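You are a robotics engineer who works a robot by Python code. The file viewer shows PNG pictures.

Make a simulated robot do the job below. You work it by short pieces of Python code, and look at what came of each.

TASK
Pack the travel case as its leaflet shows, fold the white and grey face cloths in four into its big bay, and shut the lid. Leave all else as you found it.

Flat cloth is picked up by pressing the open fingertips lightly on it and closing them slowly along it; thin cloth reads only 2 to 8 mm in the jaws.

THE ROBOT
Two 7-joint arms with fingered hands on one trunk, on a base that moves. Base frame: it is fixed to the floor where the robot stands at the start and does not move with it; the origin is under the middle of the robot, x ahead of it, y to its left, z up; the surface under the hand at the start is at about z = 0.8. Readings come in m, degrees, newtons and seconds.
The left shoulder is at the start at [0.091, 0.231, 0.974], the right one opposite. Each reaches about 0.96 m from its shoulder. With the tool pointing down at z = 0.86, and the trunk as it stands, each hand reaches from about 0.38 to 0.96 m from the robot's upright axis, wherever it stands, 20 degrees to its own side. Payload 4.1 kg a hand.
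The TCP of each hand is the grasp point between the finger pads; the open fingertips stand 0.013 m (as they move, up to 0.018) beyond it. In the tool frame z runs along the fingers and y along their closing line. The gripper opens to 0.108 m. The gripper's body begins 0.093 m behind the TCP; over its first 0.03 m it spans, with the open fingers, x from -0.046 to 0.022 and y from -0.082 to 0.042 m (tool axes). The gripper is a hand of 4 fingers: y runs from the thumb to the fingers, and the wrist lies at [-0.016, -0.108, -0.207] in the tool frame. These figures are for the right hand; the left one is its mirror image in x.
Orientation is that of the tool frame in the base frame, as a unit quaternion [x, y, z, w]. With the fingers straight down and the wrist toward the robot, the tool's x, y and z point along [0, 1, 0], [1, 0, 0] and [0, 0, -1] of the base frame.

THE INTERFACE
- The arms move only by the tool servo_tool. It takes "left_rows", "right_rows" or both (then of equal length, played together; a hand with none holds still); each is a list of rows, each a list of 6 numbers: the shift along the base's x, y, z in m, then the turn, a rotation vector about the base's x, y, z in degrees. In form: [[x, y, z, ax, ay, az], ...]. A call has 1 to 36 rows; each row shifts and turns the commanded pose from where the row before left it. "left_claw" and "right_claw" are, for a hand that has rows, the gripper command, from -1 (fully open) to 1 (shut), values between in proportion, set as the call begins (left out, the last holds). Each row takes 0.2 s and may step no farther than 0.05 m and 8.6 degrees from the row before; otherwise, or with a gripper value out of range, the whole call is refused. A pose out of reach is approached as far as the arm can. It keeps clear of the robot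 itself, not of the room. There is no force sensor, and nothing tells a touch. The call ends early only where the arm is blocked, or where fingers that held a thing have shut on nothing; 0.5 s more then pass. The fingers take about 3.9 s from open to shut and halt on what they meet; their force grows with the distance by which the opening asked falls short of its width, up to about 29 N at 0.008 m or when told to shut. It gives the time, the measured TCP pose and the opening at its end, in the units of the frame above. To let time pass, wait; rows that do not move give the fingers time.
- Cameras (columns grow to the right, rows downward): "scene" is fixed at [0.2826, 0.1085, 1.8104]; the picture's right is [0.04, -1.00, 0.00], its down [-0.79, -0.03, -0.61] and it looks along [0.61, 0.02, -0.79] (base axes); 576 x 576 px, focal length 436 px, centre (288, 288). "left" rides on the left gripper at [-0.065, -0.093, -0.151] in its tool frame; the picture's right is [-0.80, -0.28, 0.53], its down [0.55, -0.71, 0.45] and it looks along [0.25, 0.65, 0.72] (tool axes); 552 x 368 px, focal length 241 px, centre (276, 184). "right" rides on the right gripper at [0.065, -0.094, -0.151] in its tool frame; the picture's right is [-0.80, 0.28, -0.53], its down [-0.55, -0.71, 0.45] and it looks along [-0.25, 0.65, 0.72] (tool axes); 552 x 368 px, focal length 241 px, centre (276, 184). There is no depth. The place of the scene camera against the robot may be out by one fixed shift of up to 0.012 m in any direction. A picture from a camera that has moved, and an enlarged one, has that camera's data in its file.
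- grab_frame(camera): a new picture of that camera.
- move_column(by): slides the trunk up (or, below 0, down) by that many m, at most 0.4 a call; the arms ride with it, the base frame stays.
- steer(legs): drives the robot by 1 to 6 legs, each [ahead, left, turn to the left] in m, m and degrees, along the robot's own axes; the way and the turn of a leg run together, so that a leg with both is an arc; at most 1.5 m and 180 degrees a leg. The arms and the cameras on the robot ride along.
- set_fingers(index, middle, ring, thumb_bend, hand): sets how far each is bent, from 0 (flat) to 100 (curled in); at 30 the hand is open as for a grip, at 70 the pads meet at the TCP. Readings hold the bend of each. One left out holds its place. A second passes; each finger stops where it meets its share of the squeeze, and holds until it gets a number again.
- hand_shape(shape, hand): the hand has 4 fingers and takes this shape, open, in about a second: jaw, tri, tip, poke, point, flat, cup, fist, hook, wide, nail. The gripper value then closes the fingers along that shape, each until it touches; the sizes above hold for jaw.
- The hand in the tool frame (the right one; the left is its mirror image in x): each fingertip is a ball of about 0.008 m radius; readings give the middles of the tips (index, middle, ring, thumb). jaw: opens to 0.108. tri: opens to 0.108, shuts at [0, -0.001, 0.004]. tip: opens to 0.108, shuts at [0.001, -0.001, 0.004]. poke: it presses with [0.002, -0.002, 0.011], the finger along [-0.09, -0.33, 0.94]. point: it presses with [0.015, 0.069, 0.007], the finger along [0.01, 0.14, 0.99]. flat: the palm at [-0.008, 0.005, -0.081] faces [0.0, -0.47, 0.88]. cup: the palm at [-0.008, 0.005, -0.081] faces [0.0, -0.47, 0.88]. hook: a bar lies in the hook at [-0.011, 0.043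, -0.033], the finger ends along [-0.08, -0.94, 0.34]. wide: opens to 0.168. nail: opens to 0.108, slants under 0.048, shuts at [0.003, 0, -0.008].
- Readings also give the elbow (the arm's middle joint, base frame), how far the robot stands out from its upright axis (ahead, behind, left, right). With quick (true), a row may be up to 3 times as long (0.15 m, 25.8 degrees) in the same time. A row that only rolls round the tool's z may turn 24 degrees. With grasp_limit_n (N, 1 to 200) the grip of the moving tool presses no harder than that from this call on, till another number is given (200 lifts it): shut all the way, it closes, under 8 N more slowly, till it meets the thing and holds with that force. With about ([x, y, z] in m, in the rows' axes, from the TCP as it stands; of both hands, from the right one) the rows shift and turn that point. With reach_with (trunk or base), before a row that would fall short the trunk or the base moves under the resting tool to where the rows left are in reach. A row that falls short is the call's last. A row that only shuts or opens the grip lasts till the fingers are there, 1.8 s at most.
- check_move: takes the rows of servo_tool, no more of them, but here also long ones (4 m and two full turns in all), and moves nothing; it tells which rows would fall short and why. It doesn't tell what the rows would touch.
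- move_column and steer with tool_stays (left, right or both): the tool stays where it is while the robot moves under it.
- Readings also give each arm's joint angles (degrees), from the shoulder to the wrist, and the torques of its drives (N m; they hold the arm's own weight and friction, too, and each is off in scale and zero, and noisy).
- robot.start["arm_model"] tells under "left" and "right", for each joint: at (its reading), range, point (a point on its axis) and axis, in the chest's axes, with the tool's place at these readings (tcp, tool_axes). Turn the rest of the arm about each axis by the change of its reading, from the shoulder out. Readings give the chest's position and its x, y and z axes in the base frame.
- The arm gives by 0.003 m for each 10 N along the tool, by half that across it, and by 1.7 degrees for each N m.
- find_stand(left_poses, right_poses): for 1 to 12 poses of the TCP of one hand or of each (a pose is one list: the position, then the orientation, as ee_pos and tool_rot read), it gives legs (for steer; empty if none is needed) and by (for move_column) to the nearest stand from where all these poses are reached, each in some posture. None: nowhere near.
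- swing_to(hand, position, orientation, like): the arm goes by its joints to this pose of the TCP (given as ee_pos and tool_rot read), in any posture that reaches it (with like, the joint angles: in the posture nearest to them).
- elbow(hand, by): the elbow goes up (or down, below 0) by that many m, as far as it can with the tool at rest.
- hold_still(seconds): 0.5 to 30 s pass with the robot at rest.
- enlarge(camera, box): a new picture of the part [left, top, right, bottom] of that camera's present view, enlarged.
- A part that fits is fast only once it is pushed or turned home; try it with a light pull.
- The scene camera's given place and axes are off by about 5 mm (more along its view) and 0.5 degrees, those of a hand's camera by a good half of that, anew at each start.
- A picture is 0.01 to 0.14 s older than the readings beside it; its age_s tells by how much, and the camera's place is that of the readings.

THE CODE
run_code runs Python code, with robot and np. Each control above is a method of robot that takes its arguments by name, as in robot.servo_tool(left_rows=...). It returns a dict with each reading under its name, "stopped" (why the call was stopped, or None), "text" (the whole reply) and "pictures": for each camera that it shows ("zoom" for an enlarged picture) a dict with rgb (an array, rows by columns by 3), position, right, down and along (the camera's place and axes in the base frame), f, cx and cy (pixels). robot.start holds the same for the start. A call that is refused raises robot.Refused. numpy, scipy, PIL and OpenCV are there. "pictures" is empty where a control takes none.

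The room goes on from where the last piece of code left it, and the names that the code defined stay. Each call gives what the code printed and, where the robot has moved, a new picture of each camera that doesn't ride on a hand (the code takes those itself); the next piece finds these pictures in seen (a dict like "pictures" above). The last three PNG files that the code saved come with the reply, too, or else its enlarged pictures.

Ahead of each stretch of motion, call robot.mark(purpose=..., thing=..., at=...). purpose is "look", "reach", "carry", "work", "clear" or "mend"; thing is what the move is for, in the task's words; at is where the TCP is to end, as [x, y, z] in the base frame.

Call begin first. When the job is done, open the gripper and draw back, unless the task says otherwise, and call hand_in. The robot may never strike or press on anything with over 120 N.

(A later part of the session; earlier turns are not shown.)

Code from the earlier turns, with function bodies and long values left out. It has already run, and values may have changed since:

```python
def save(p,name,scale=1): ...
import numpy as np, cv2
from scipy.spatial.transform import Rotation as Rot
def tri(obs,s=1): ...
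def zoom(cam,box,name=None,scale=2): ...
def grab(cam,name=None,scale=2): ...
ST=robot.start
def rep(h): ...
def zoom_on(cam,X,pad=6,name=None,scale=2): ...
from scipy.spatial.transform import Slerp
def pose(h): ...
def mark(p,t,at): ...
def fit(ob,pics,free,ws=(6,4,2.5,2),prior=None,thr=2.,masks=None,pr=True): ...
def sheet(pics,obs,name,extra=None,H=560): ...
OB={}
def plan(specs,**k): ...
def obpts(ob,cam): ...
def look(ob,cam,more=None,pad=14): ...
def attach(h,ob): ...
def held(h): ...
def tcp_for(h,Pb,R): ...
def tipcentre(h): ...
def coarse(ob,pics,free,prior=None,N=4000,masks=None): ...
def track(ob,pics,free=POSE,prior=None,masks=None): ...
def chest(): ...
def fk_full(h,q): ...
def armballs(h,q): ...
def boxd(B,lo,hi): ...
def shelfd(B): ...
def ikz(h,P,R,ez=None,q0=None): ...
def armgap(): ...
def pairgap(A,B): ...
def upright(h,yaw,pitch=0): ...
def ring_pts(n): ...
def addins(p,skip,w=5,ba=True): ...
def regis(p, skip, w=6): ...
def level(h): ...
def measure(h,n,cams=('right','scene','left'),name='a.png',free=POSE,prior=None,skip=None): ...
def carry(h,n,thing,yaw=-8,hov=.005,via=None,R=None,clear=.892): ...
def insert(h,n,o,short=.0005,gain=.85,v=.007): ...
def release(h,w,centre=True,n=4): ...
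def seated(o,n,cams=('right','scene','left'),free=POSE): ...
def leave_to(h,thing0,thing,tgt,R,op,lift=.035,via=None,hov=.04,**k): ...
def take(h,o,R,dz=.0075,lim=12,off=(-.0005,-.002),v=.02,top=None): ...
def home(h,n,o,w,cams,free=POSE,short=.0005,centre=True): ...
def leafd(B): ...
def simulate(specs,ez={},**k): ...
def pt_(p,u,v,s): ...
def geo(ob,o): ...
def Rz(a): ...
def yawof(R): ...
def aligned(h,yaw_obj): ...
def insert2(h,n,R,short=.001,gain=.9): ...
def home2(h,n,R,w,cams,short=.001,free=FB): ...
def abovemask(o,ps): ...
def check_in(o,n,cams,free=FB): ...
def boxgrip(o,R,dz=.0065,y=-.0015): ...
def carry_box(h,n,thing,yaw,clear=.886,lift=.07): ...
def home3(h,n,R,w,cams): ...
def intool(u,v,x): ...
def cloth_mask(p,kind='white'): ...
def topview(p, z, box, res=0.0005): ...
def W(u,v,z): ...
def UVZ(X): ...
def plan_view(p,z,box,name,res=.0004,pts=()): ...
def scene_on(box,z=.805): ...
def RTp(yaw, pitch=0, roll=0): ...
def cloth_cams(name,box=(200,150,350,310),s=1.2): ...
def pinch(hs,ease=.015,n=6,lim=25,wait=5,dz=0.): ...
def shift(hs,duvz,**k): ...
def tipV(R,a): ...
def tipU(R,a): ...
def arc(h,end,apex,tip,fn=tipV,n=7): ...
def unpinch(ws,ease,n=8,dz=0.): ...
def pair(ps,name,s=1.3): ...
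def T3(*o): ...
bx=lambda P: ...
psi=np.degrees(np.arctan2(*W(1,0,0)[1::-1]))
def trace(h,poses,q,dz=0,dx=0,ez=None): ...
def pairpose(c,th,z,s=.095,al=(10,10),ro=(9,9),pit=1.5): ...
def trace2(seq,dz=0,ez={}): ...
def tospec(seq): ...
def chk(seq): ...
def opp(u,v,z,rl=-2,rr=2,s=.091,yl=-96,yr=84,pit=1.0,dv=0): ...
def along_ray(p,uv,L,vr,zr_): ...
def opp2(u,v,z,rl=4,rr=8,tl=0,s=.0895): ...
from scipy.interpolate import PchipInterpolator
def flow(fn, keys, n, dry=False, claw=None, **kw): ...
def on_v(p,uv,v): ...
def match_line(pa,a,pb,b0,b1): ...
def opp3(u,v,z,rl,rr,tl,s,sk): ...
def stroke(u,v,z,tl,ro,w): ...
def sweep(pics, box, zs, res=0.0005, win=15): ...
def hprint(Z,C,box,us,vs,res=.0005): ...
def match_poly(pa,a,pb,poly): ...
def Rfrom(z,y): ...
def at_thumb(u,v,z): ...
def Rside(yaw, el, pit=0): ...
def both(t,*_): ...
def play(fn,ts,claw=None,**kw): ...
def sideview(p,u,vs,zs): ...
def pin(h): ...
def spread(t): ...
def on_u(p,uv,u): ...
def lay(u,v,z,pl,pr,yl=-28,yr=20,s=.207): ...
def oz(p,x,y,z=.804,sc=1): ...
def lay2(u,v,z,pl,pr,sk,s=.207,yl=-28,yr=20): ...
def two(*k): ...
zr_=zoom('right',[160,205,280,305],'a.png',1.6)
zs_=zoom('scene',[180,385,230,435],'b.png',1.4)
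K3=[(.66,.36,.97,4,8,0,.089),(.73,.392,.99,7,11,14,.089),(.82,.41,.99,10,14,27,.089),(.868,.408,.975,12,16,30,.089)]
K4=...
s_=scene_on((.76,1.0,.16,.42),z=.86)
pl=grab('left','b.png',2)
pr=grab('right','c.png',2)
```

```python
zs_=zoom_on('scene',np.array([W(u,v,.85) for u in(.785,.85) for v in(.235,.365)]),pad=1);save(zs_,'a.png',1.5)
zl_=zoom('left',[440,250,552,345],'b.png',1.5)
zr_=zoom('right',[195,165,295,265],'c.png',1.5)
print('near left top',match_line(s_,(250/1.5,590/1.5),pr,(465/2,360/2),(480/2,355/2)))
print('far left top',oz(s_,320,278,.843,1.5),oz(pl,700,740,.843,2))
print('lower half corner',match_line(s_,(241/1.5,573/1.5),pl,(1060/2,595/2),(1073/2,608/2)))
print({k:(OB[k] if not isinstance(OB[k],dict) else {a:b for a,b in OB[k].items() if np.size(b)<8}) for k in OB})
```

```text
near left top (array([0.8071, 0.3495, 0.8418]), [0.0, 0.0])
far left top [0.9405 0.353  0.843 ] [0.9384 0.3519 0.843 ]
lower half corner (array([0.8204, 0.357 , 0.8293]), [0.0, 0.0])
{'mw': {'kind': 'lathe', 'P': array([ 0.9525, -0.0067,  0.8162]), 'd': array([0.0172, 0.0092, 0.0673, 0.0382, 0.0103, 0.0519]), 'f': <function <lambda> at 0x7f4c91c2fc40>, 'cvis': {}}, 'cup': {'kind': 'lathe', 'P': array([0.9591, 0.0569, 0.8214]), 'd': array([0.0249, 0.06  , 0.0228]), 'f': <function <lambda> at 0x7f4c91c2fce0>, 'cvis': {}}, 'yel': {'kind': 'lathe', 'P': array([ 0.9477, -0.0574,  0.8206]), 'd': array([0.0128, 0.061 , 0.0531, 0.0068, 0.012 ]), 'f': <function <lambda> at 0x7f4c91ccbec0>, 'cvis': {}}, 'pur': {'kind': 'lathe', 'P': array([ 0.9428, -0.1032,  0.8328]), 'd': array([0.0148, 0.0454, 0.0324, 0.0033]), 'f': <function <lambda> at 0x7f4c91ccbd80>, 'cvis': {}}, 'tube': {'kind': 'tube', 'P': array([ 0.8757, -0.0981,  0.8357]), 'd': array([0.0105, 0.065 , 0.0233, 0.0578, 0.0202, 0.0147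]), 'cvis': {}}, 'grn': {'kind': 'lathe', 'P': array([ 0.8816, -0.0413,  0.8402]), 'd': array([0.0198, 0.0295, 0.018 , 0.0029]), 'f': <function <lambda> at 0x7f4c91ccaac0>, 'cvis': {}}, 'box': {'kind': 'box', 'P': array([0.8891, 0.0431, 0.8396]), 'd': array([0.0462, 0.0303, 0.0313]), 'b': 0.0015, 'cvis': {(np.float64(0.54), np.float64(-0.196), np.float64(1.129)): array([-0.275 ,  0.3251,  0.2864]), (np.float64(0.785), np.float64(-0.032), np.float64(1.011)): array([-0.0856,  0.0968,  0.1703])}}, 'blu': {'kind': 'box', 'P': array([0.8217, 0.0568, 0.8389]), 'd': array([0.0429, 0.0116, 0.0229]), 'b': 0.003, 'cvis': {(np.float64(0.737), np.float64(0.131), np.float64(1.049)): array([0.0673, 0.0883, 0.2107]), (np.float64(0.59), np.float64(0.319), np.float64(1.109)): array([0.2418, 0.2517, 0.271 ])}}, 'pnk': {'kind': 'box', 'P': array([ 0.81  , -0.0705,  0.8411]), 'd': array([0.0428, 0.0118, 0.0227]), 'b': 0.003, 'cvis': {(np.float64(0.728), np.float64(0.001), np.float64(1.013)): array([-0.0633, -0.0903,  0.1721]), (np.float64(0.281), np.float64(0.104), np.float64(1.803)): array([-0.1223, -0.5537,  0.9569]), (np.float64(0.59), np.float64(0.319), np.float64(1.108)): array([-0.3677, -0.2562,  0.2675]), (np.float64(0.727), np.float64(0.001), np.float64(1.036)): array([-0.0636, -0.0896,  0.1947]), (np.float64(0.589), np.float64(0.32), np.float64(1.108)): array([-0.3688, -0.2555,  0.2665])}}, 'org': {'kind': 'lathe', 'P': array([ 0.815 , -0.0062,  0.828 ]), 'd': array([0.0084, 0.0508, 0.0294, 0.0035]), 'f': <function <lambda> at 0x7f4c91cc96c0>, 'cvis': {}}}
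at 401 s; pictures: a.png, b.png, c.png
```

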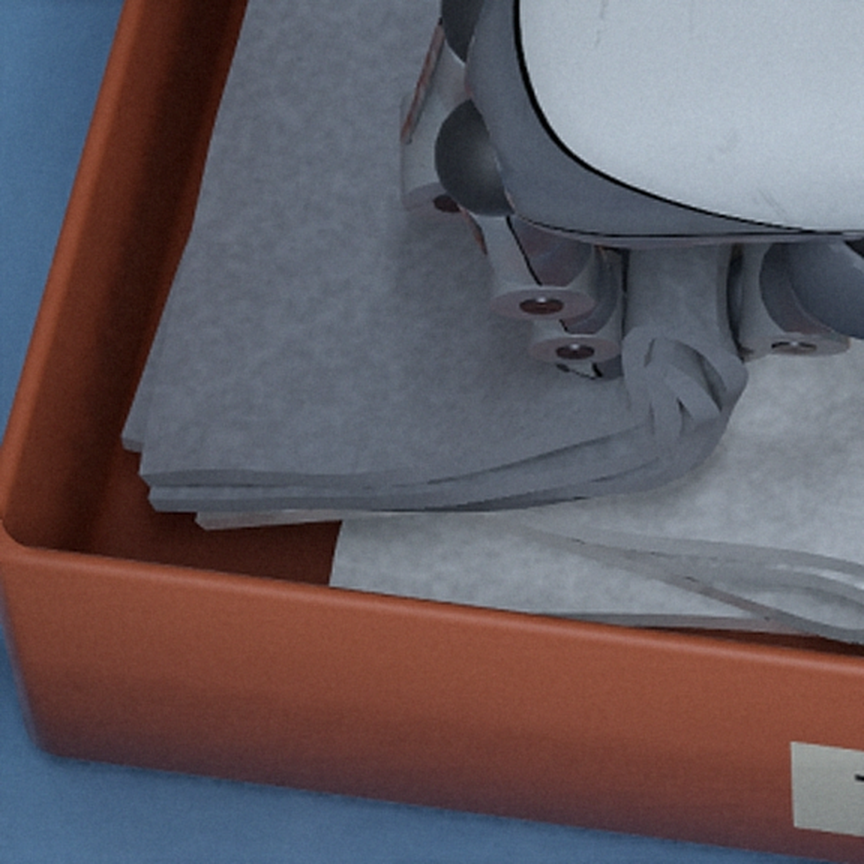

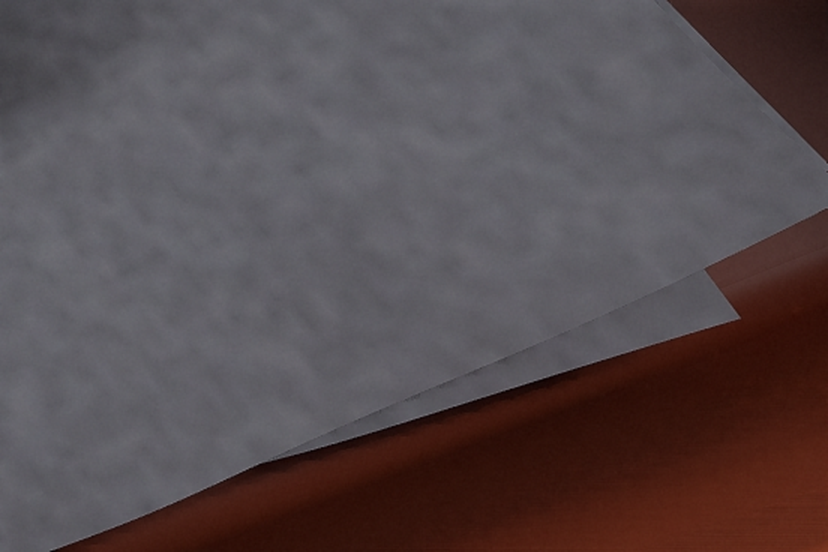

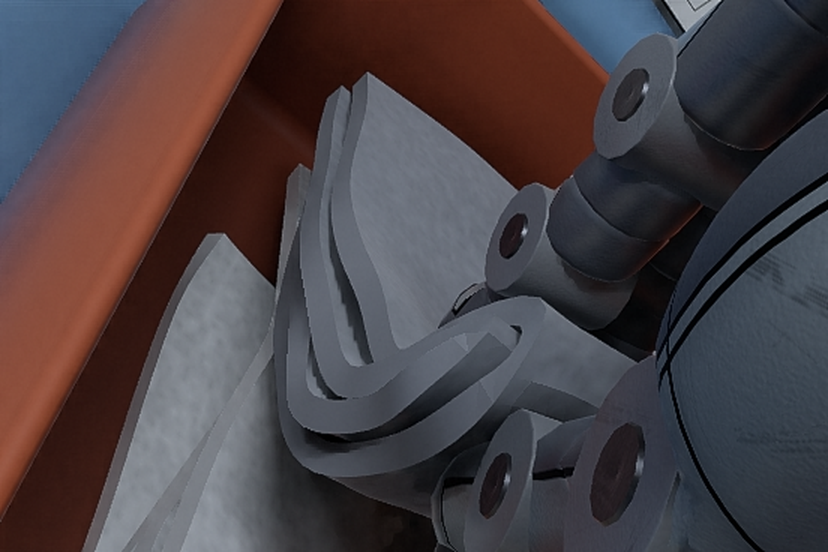

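```python
flow(opp2,[(.875,.262,.88,11,14,11,.089),(.876,.247,.868,11,14,11,.089)],4)
mark('clear','grey face cloth',W(.875,.247,.868))
unpinch({'left':.048,'right':.048},{'left':.003,'right':.003},n=10,dz=.002)
s_=scene_on((.76,1.0,.16,.42),z=.86);save(s_,'a.png',1.5)
pl=grab('left','b.png',2);pr=grab('right','c.png',2)
for h in('left','right'):
    P,R=pose(h);print(h,UVZ(P),[UVZ(P+R@np.array(t)) for t in ST[h+'_fingertips']])
```

```text
stopped None
left t 402.4 [0.9397 0.1439 0.8714] rv [ 16.8  -1.4 -96.4] w 0.0 tri bend [70.0, 71.0, 100.0, 65.0] q [81.3, 29.4, -67.8, 23.5, -68.1, 77.1, 85.1] el [0.596, 0.296, 1.088]
    uvz [0.9199 0.24   0.8714] [[-0.009, 0.0041, 0.0048], [0.0098, 0.0043, 0.0054], [0.0266, -0.0029, -0.0712], [0.0001, -0.0169, 0.0044]]
right t 402.4 [0.8523 0.1664 0.8744] rv [ -2.5 -20.3  82.1] w 0.0 tri bend [70.0, 70.0, 100.0, 69.0] q [93.5, 24.8, -92.2, 79.1, 98.0, -21.4, -16.6] el [0.599, -0.246, 1.147]
    uvz [0.8306 0.2534 0.8744] [[0.0092, 0.0044, 0.0053], [-0.0079, 0.0048, 0.0057], [-0.0274, -0.0038, -0.071], [-0.0006, -0.017, 0.0055]]
left t 406.1 [0.9381 0.1472 0.8731] rv [ 16.7  -1.5 -96.5] w 0.049 tri bend [52.0, 52.0, 95.0, 52.0] q [81.1, 30.3, -67.7, 24.9, -68.2, 77.0, 85.5] el [0.595, 0.302, 1.088]
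right t 406.1 [0.8508 0.1638 0.8769] rv [ -2.5 -20.3  82.1] w 0.0479 tri bend [52.0, 52.0, 95.0, 51.0] q [93.8, 25.3, -92.5, 79.9, 97.6, -21.2, -15.8] el [0.599, -0.249, 1.15]
left [0.9179 0.2431 0.8731] [array([0.9094, 0.2124, 0.8625]), array([0.9275, 0.2122, 0.865 ]), array([0.9339, 0.2385, 0.9368]), array([0.9211, 0.2743, 0.8764])]
right [0.8294 0.2506 0.8769] [array([0.8218, 0.2829, 0.8771]), array([0.8388, 0.2827, 0.8818]), array([0.8416, 0.229 , 0.9385]), array([0.8328, 0.2204, 0.8679])]
at 406 s; pictures: scene, a.png, b.png, c.png
```

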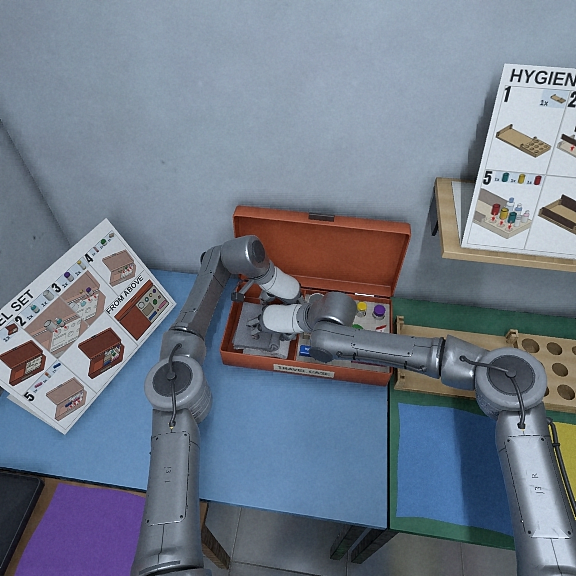

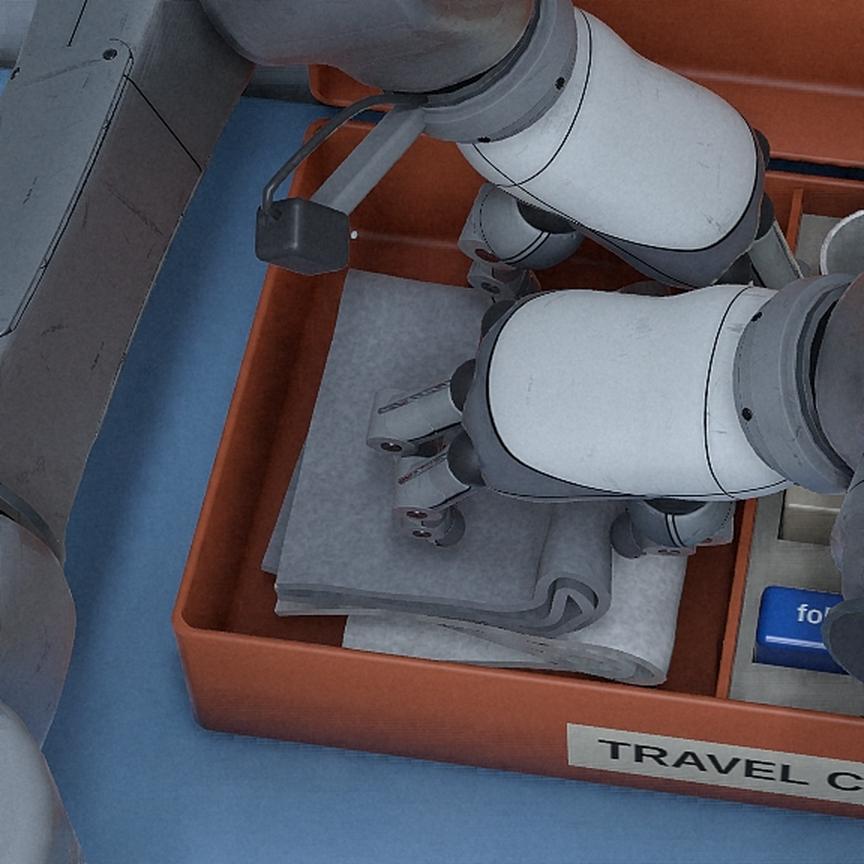

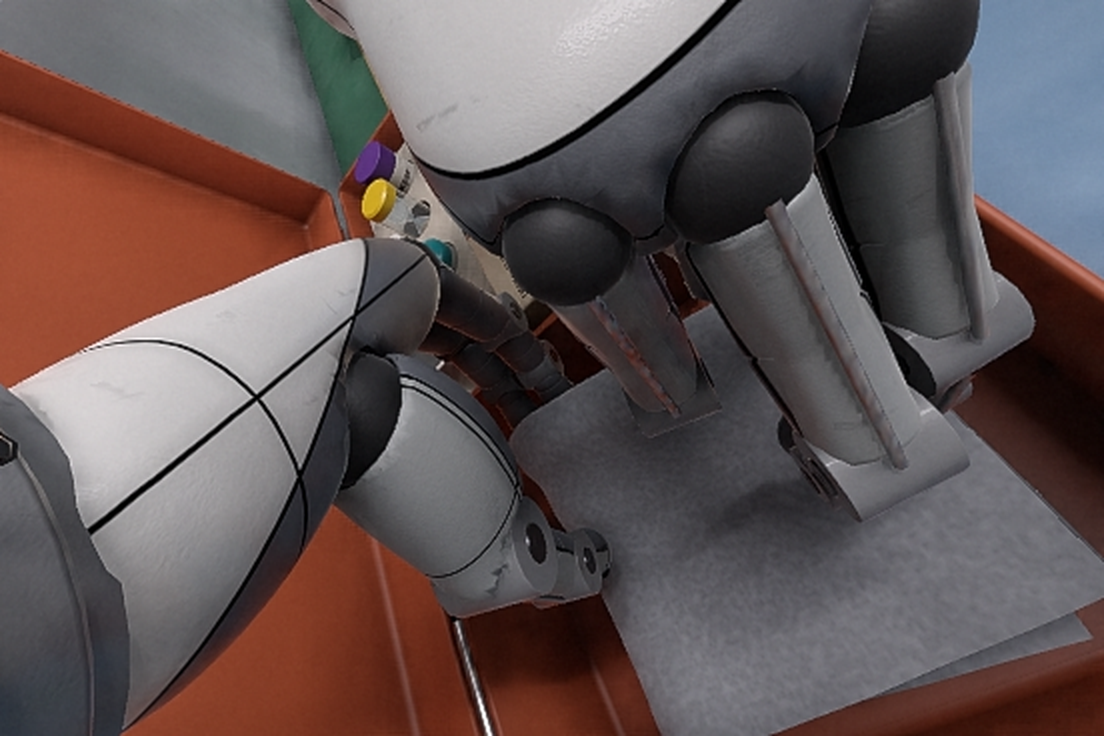

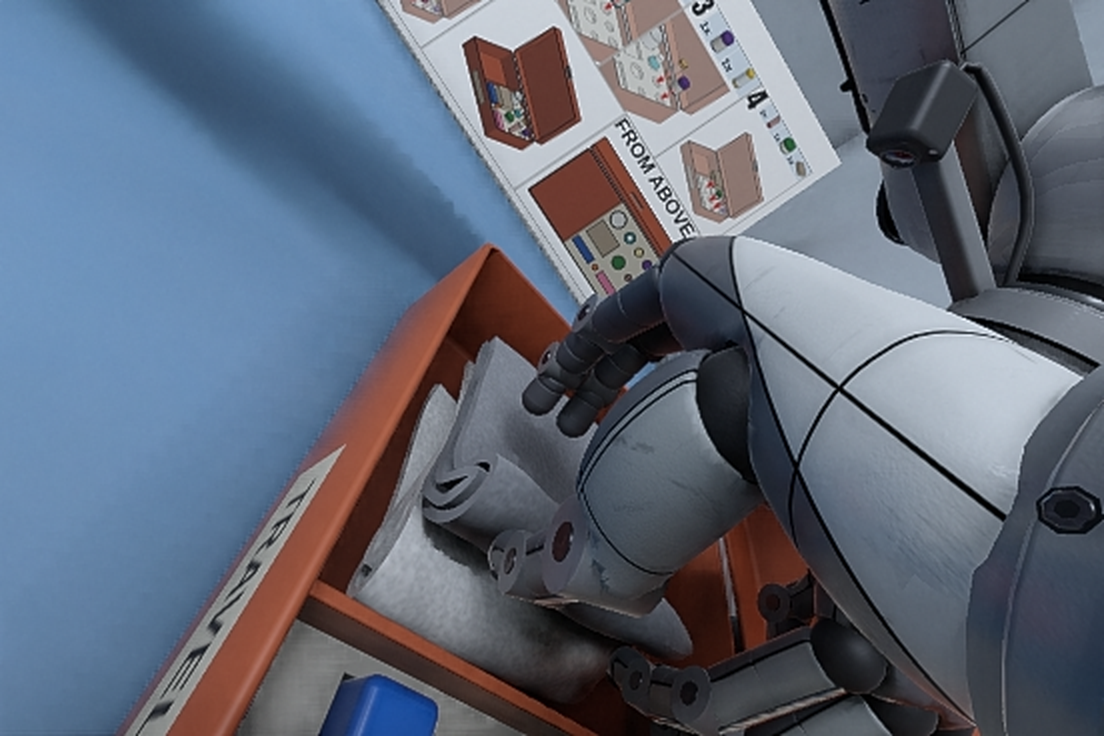

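```python
zs_=zoom_on('scene',np.array([W(u,v,.85) for u in(.785,.85) for v in(.2,.29)]),pad=1);save(zs_,'a.png',1.5)
zr_=zoom('right',[195,210,275,290],'b.png',1.5)
zt_=zoom('scene',[295,195,350,240],'c.png',1.5)
```

```text
at 406 s; pictures: a.png, b.png, c.png
```

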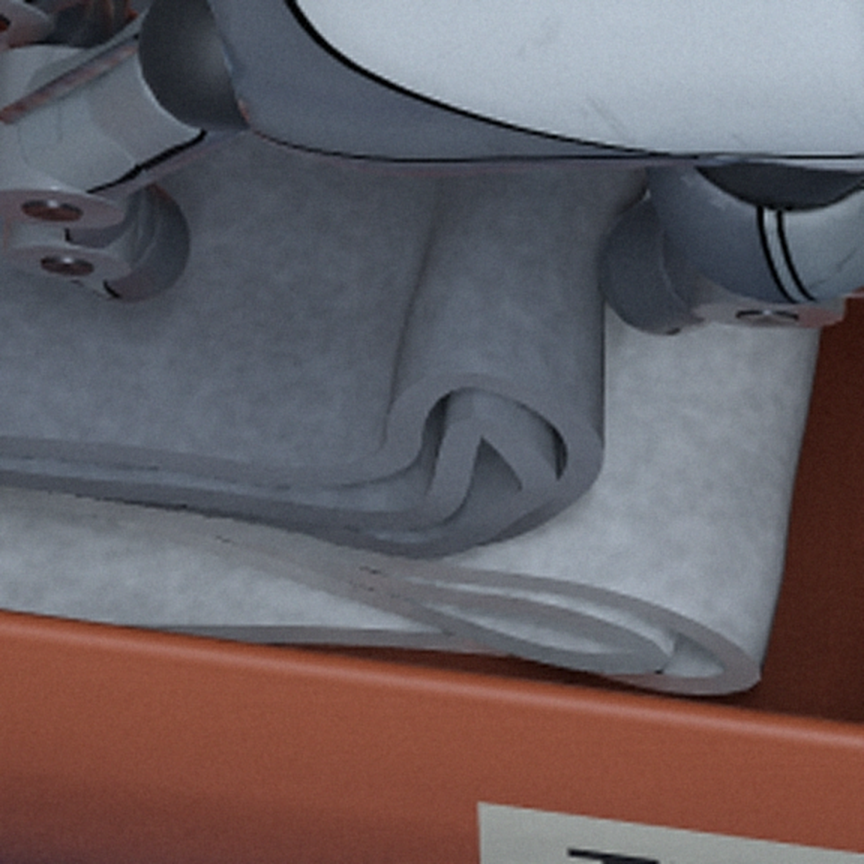

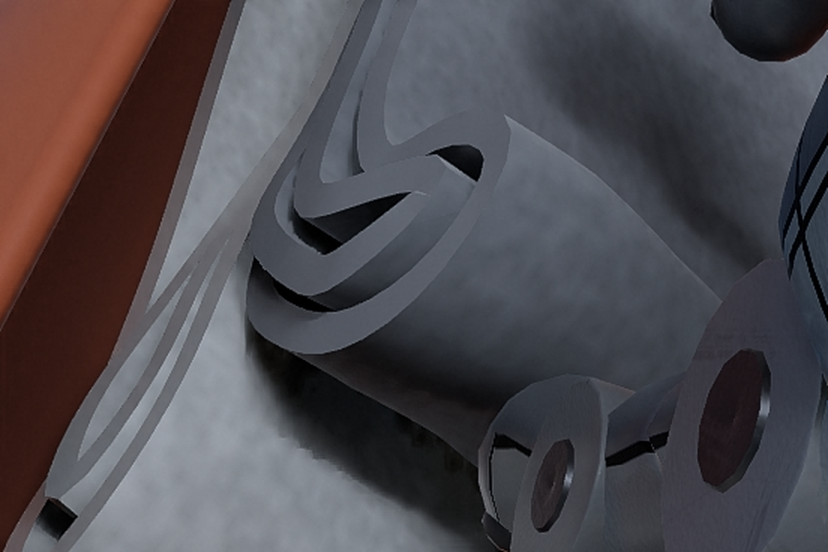

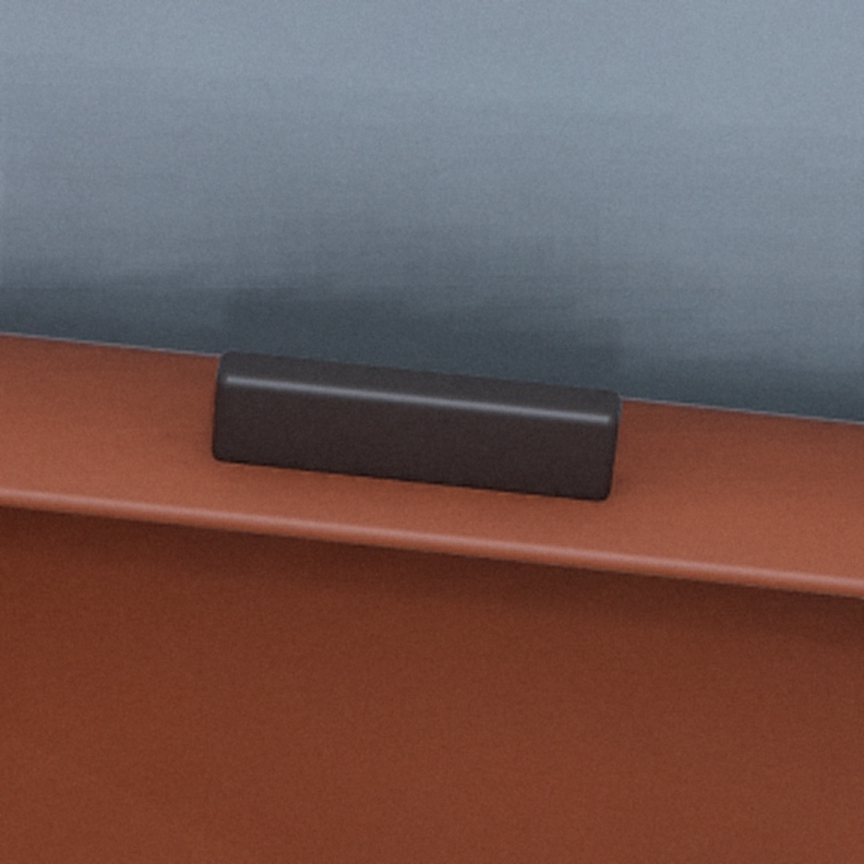

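```python
for nm,a_,b_ in [('inner apex',(425,192),(482,435)),('outer apex (inner face)',(478,150),(455,388)),('right extreme',(310,352),(598,470)),('top valley',(390,145),(385,440)),('inner right',(325,252),(520,490))]:
    X=tri([(zr_,a_[0]/1.5,a_[1]/1.5),(zs_,b_[0]/1.5,b_[1]/1.5)]);print(nm,UVZ(X[0]),X[1])
bx_=(.81,.95,.20,.35);zs3=np.arange(.81,.90,.0015)
```

```text
inner apex [0.8079 0.2377 0.8664] [0.2, 0.2]
outer apex (inner face) [0.8094 0.2412 0.8723] [0.5, 0.5]
right extreme [0.8108 0.2246 0.8534] [1.3, 1.3]
top valley [0.8105 0.2503 0.8551] [1.1, 1.1]
inner right [0.8063 0.2332 0.8557] [0.5, 0.5]
at 406 s; pictures: none, as the robot has not moved
```

```python
def stroke2(v,z,tl,w):
    Rl=tipU(RTp(-96,1,11),tl);Rr=tipU(RTp(84,1,-13),tl)
    return {'left':(W(.919,v-.003,z)-Rl@np.array([.004,-(w/2+.008),.003]),Rl),'right':(W(.832,v+.002,z+.002)-Rr@np.array([0,w/2+.008,.004]),Rr)}
KT=np.array([[0,.2795,.877,11,.048],[2,.279,.877,-2,.058],[4,.277,.875,-15,.069],[7,.268,.871,-29,.085],[9,.254,.871,-30,.085],[11,.240,.867,-30,.085],[13,.229,.861,-30,.085],[14,.227,.859,-30,.085],[15,.227,.859,-30,.085],[17,.229,.875,-29,.085],[20,.24,.915,-24,.085]])
fT=PchipInterpolator(KT[:,0],KT[:,1:])
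for h in('left','right'): print(h,UVZ(stroke2(*fT(0))[h][0]),UVZ(pose(h)[0]))
_=trace2([stroke2(*fT(t)) for t in(4,7,14,20)])
mark('work','grey face cloth',stroke2(*fT(14))['left'][0])
play(lambda t:stroke2(*fT(t)),list(range(1,21)),claw={'left':.085,'right':.085})
s_=scene_on((.76,1.0,.16,.42),z=.86);save(s_,'a.png',1.5)
pl=grab('left','b.png',2);pr=grab('right','c.png',2)
```

```text
left [0.9143 0.2446 0.8736] [0.9179 0.2431 0.8731]
right [0.8312 0.2494 0.8762] [0.8294 0.2506 0.8769]
0 L [ 76.  27. -55.  12. -52.  84.  73.] 0.0 R [102.  13. -93.  61. 107. -51. -24.] 0.0 gap 0.006 leaf 0.131 shelf 0.147
1 L [  79.   28. -117.   14.   23.   84.   63.] 0.0 R [104.   4. -94.  46. 108. -67. -30.] 0.0 gap 0.006 leaf 0.116 shelf 0.187
2 L [  80.   31. -111.   27.   18.   74.   62.] 0.0 R [104.  11. -97.  59. 107. -63. -26.] 0.0 gap 0.006 leaf 0.147 shelf 0.155
3 L [  87.   36. -113.   34.   14.   71.   66.] 0.0 R [107.  15. -93.  62. 109. -62. -26.] 0.0 gap 0.006 leaf 0.166 shelf 0.146
stopped None
left t 410.7 [0.9296 0.0978 0.9386] rv [-12.5 -28.1 -92. ] w 0.086 tri bend [38.0, 39.0, 95.0, 38.0] q [83.4, 36.6, -99.4, 33.4, -0.2, 71.1, 70.2] el [0.587, 0.34, 1.1]
    uvz [0.9146 0.1931 0.9386] [[-0.0091, 0.0507, 0.0034], [0.0084, 0.0497, 0.0043], [0.0277, -0.0067, -0.0594], [0.0056, -0.0502, 0.0028]]
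right t 410.7 [0.8471 0.1112 0.9394] rv [-27.5   9.5  85.1] w 0.0867 tri bend [38.0, 39.0, 95.0, 38.0] q [107.1, 15.6, -93.0, 63.0, 108.3, -62.1, -24.5] el [0.581, -0.16, 1.218]
    uvz [0.8311 0.1979 0.9394] [[0.0084, 0.0504, 0.0047], [-0.0084, 0.0495, 0.0039], [-0.0276, -0.0081, -0.0599], [-0.0059, -0.0498, 0.003]]
at 411 s; pictures: scene, a.png, b.png, c.png
```

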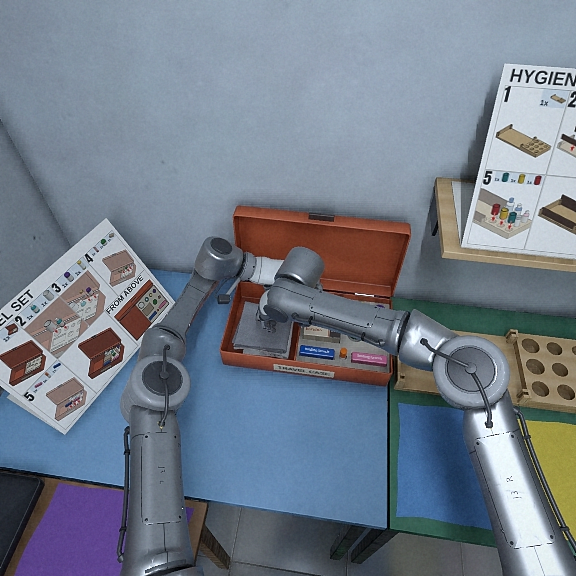

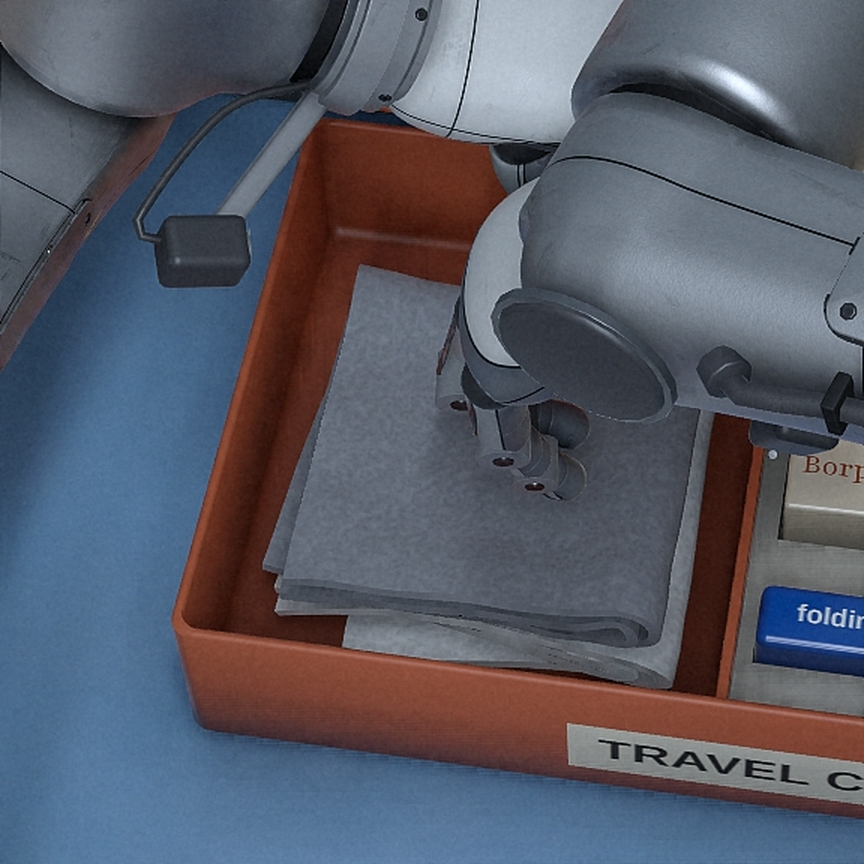

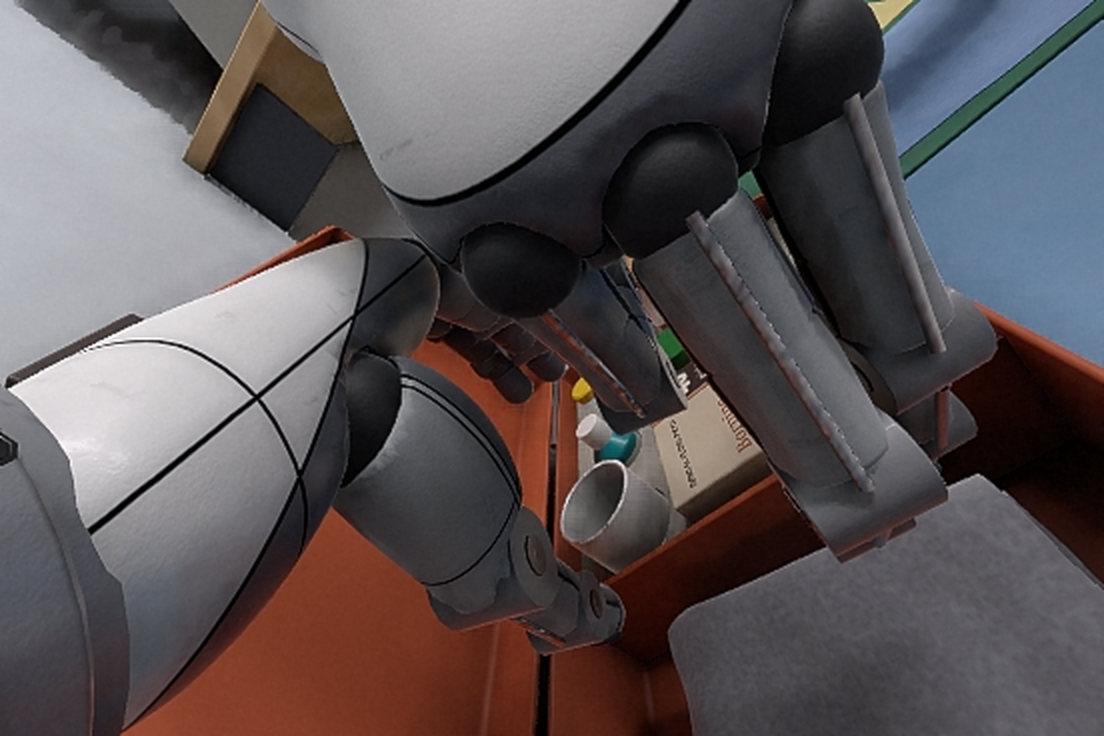

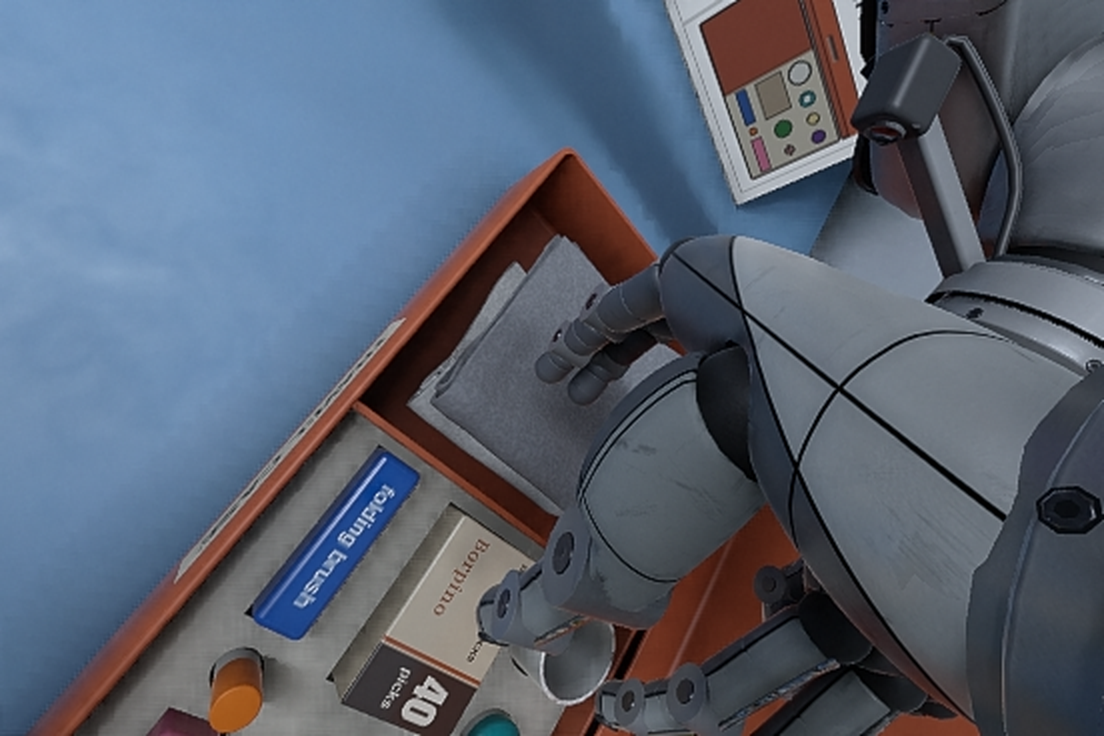

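```python
zl_=zoom('left',[0,140,90,210],'a.png',1.5)
zc_=zoom('scene',[215,195,420,400],'b.png',2)
zl2_=zoom('left',[110,95,200,160],'c.png',1.5)
```

```text
at 411 s; pictures: a.png, b.png, c.png
```

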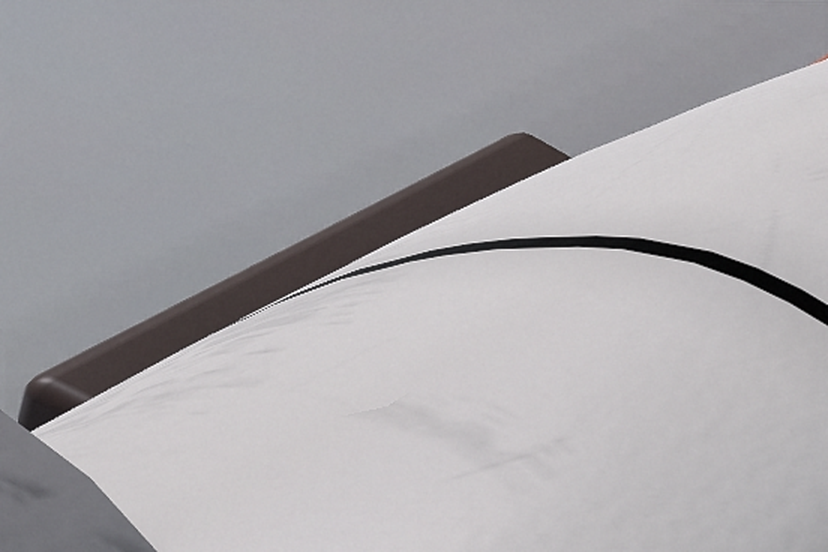

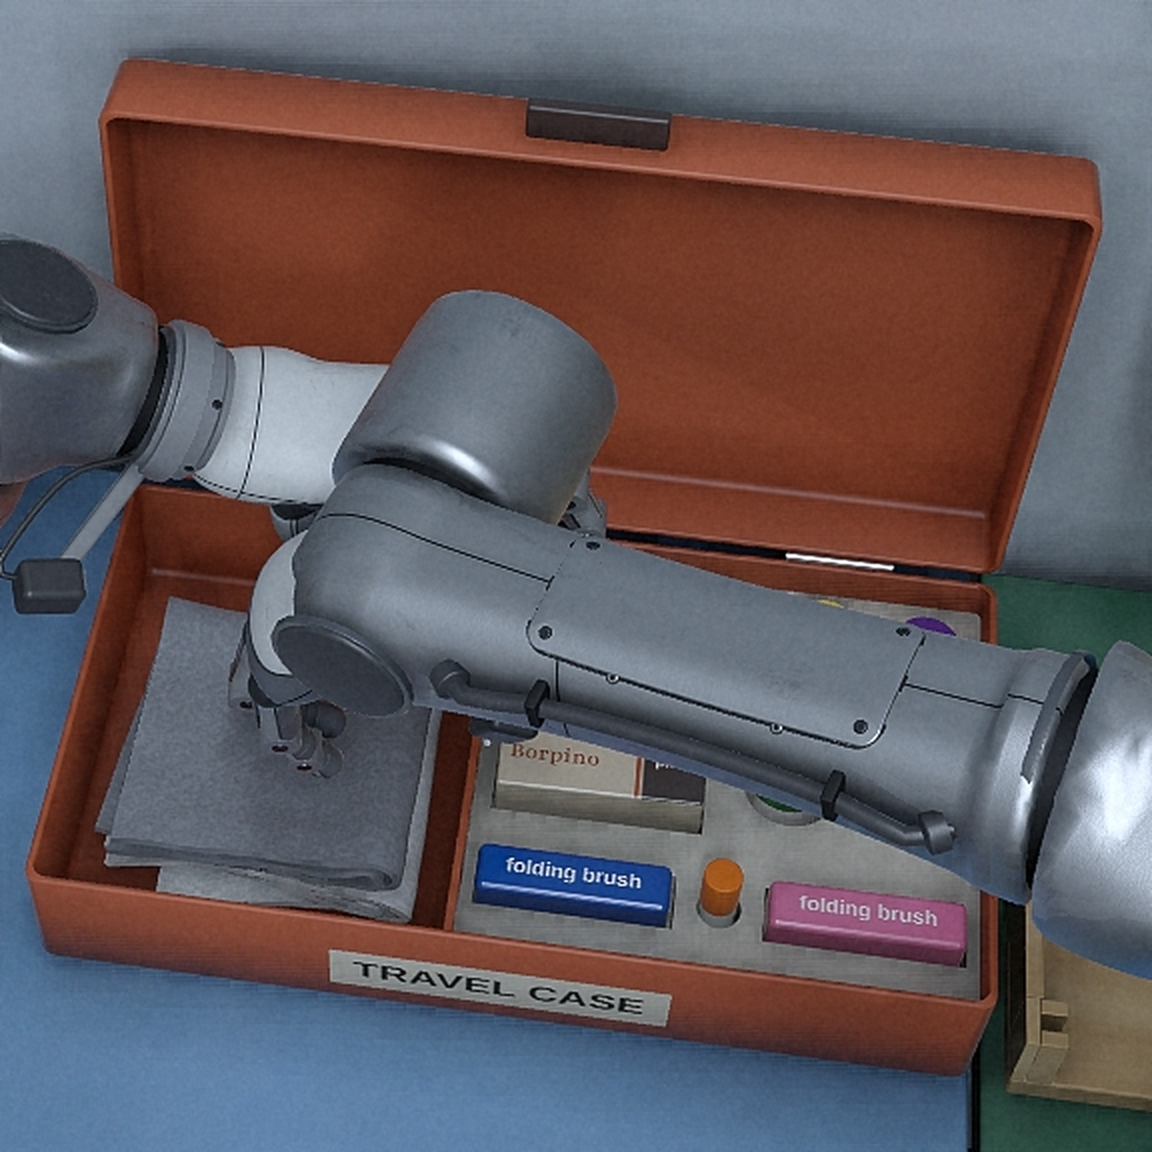

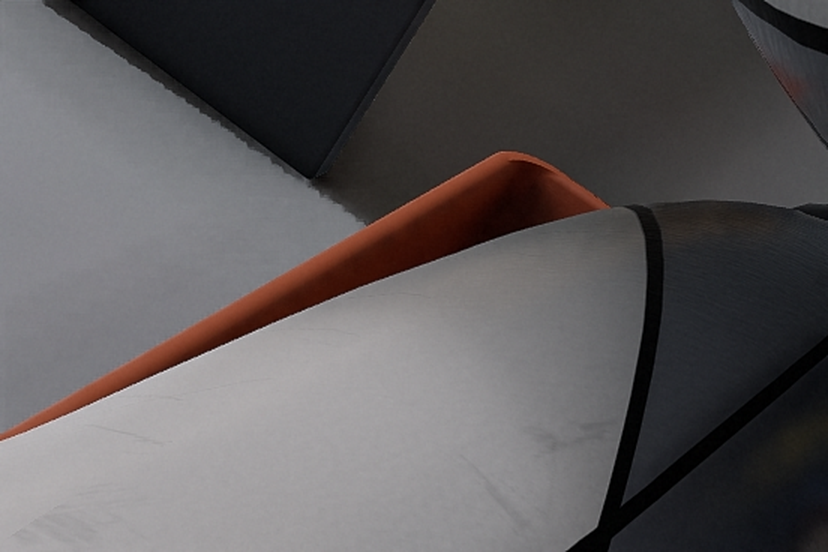

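```python
for nm,a_,b_ in [('tab top left front',(42,380),(222,378)),('tab top right front',(522,133),(616,418))]:
    X=tri([(zl_,a_[0]/1.5,a_[1]/1.5),(zt_,b_[0]/1.5,b_[1]/1.5)]);print(nm,UVZ(X[0]),X[1])
X=tri([(zl2_,510/1.5,153/1.5),(zc_,1100/2,218/2)]);print('lid top right rim',UVZ(X[0]),X[1])
for z_ in(1.08,1.09,1.10):
    print(z_,'tab base L',oz(zt_,214,460,z_,1.5),'R',oz(zt_,608,498,z_,1.5),'rim',oz(zt_,410,545,z_,1.5),'back edge',oz(zt_,700,408,z_-.005,1.5))
print('hinge',oz(zc_,787,557,.872,2),oz(zc_,893,568,.872,2),oz(zc_,840,562,.868,2))
print('front rim',oz(zc_,28,880,.868,2),oz(zc_,995,1008,.868,2))
zw2=zoom('scene',[150,250,250,310],'a.png',1.5)
zh_=zoom('scene',[345,275,405,315],'b.png',1.5)
```

```text
tab top left front [1.0284 0.1856 1.1088] [0.2, 0.2]
tab top right front [1.0286 0.1274 1.1089] [0.0, 0.0]
lid top right rim [ 1.0157 -0.0507  1.093 ] [0.5, 0.5]
1.08 tab base L [1.0418 0.1872 1.08  ] R [1.0424 0.127  1.08  ] rim [1.0277 0.1558 1.08  ] back edge [1.0699 0.1144 1.075 ]
1.09 tab base L [1.0311 0.1864 1.09  ] R [1.0317 0.1271 1.09  ] rim [1.0172 0.1555 1.09  ] back edge [1.0589 0.1147 1.085 ]
1.1 tab base L [1.0204 0.1857 1.1   ] R [1.021  0.1272 1.1   ] rim [1.0067 0.1552 1.1   ] back edge [1.0479 0.1149 1.095 ]
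hinge [0.9943 0.0471 0.872 ] [ 0.9952 -0.0031  0.872 ] [0.9982 0.0215 0.868 ]
front rim [0.7727 0.3646 0.868 ] [ 0.7718 -0.0509  0.868 ]
at 411 s; pictures: a.png, b.png
```

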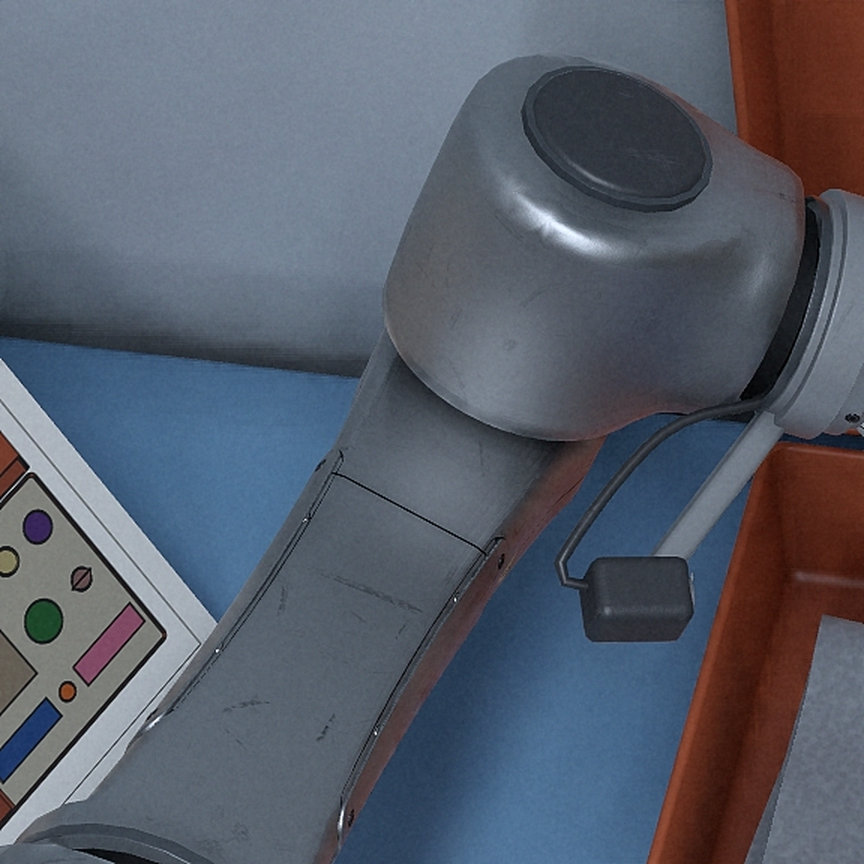

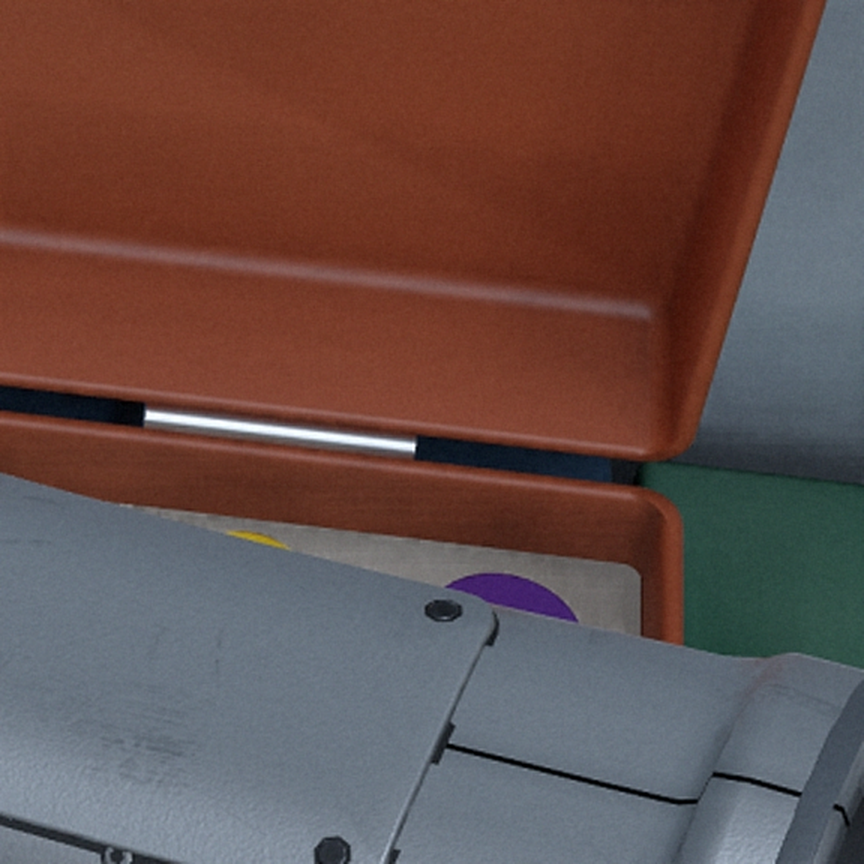

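```python
print('table back edge',oz(zw2,180,357,.80,1.5),oz(zh_,760,473,.80,1.5))
HG=np.array([.997,.869])
def tabpt(th,r=.2335,o=None):
    # th: lid angle from upright toward the robot; r along the lid, o off its rim plane (toward its top)
    o=OT if o is None else o;a=np.radians(th)
    return HG+r*np.array([-np.sin(a),np.cos(a)])+o*np.array([np.cos(a),np.sin(a)])
a=np.radians(-4.6);d=np.array([1.0318,1.1015])-HG;OT=d@[np.cos(a),np.sin(a)];print('r',d@[-np.sin(a),np.cos(a)],'o',OT,tabpt(-4.6),tabpt(90))
YL=np.degrees(psi) if abs(psi)<1 else psi
def lidp(th,p,r=.2345,v=.1565,do=0):
    u,z=tabpt(th,r,OT+do);R=RTp(YL,p,0);return {'left':(W(u,v,z)-R@np.array([0,0,.004]),R)}
def one(h,seq,q=None,ez=None):
    q=np.array(ST[h+'_joint angles']) if q is None else q;P0,R0=pose(h)
    for s in seq:
        sl=Slerp([0,1],Rot.from_matrix([R0,s[h][1]]))
        for t in np.linspace(0,1,9)[1:]: q,e=ikz(h,P0+(s[h][0]-P0)*t,sl(t).as_matrix(),ez,q)
        P0,R0=s[h];print(UVZ(P0),q.round(0),round(e,1))
L=lambda u,v,z,y,p,r=0:{'left':(W(u,v,z),RTp(y,p,r))}
sq=[L(.885,.20,1.03,-70,22,8),L(.90,.18,1.12,-35,20,3),L(.98,.16,1.145,-8,17),lidp(-4.6,15),lidp(15,22),lidp(35,35),lidp(55,48),lidp(75,58),lidp(90,62)]
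one('left',sq)
def chk1(h,seq):
    P,R=pose(h);rows=[]
    for s in seq:
        rows.append([float(x) for x in np.r_[s[h][0]-P,np.degrees(Rot.from_matrix(s[h][1]@R.T).as_rotvec())]]);P,R=s[h]
    print(robot.check_move(**{h+'_rows':rows})['text'])
chk1('left',sq)
R=pose('left')[1];print('now y',R[:,1],'z',R[:,2])
```

```text
table back edge [1.0555 0.5915 0.8   ] [ 1.055  -0.0817  0.8   ]
r 0.2345420118077217 o 0.016041655063817762 [1.0317 1.1005] [0.7635 0.885 ]
[0.885 0.2   1.03 ] [  95.   56. -102.   70.   -9.   38.   96.] 0.0
[0.9  0.18 1.12] [ 126.   51. -135.   81.   -8.   12.  140.] 0.0
[0.98  0.16  1.145] [ 126.   33. -147.   55.  -10.   23.  172.] 26.0
[1.0308 0.1565 1.1053] [ 113.   23. -147.   27.   -8.   37.  172.] 26.1
[0.9503 0.1565 1.1034] [ 128.   38. -147.   74.  -10.    3.  172.] 33.4
[0.8733 0.1565 1.0736] [ 131.   43. -141.  110.   16.  -45.  143.] 0.0
[0.8111 0.1565 1.0193] [ 123.   42. -143.  123.   -0.  -75.  153.] 0.0
[0.7713 0.1565 0.9473] [ 110.   35. -146.  124.  -10. -101.  158.] 0.0
[0.759  0.1565 0.8869] [ 100.   29. -147.  118.  -13. -110.  159.] 0.0
left hand would fall short: row 2, 3, 4, 5, 6, 7, 8, 9 (row 2: the arm would meet the other arm; short by 0.068 m and 25.0 degrees; another posture of the arm reaches the last pose; with reach_with the robot looks for a place from which the rows are in reach)
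left fingertips at the last pose, as now bent (base frame): [[0.797, 0.065, 0.929], [0.799, 0.083, 0.929], [0.718, 0.109, 0.909], [0.751, 0.085, 0.841]]
now y [-0.1037 -0.8992  0.4251] z [ 0.1499 -0.4367 -0.887 ]
at 411 s; pictures: scene
```

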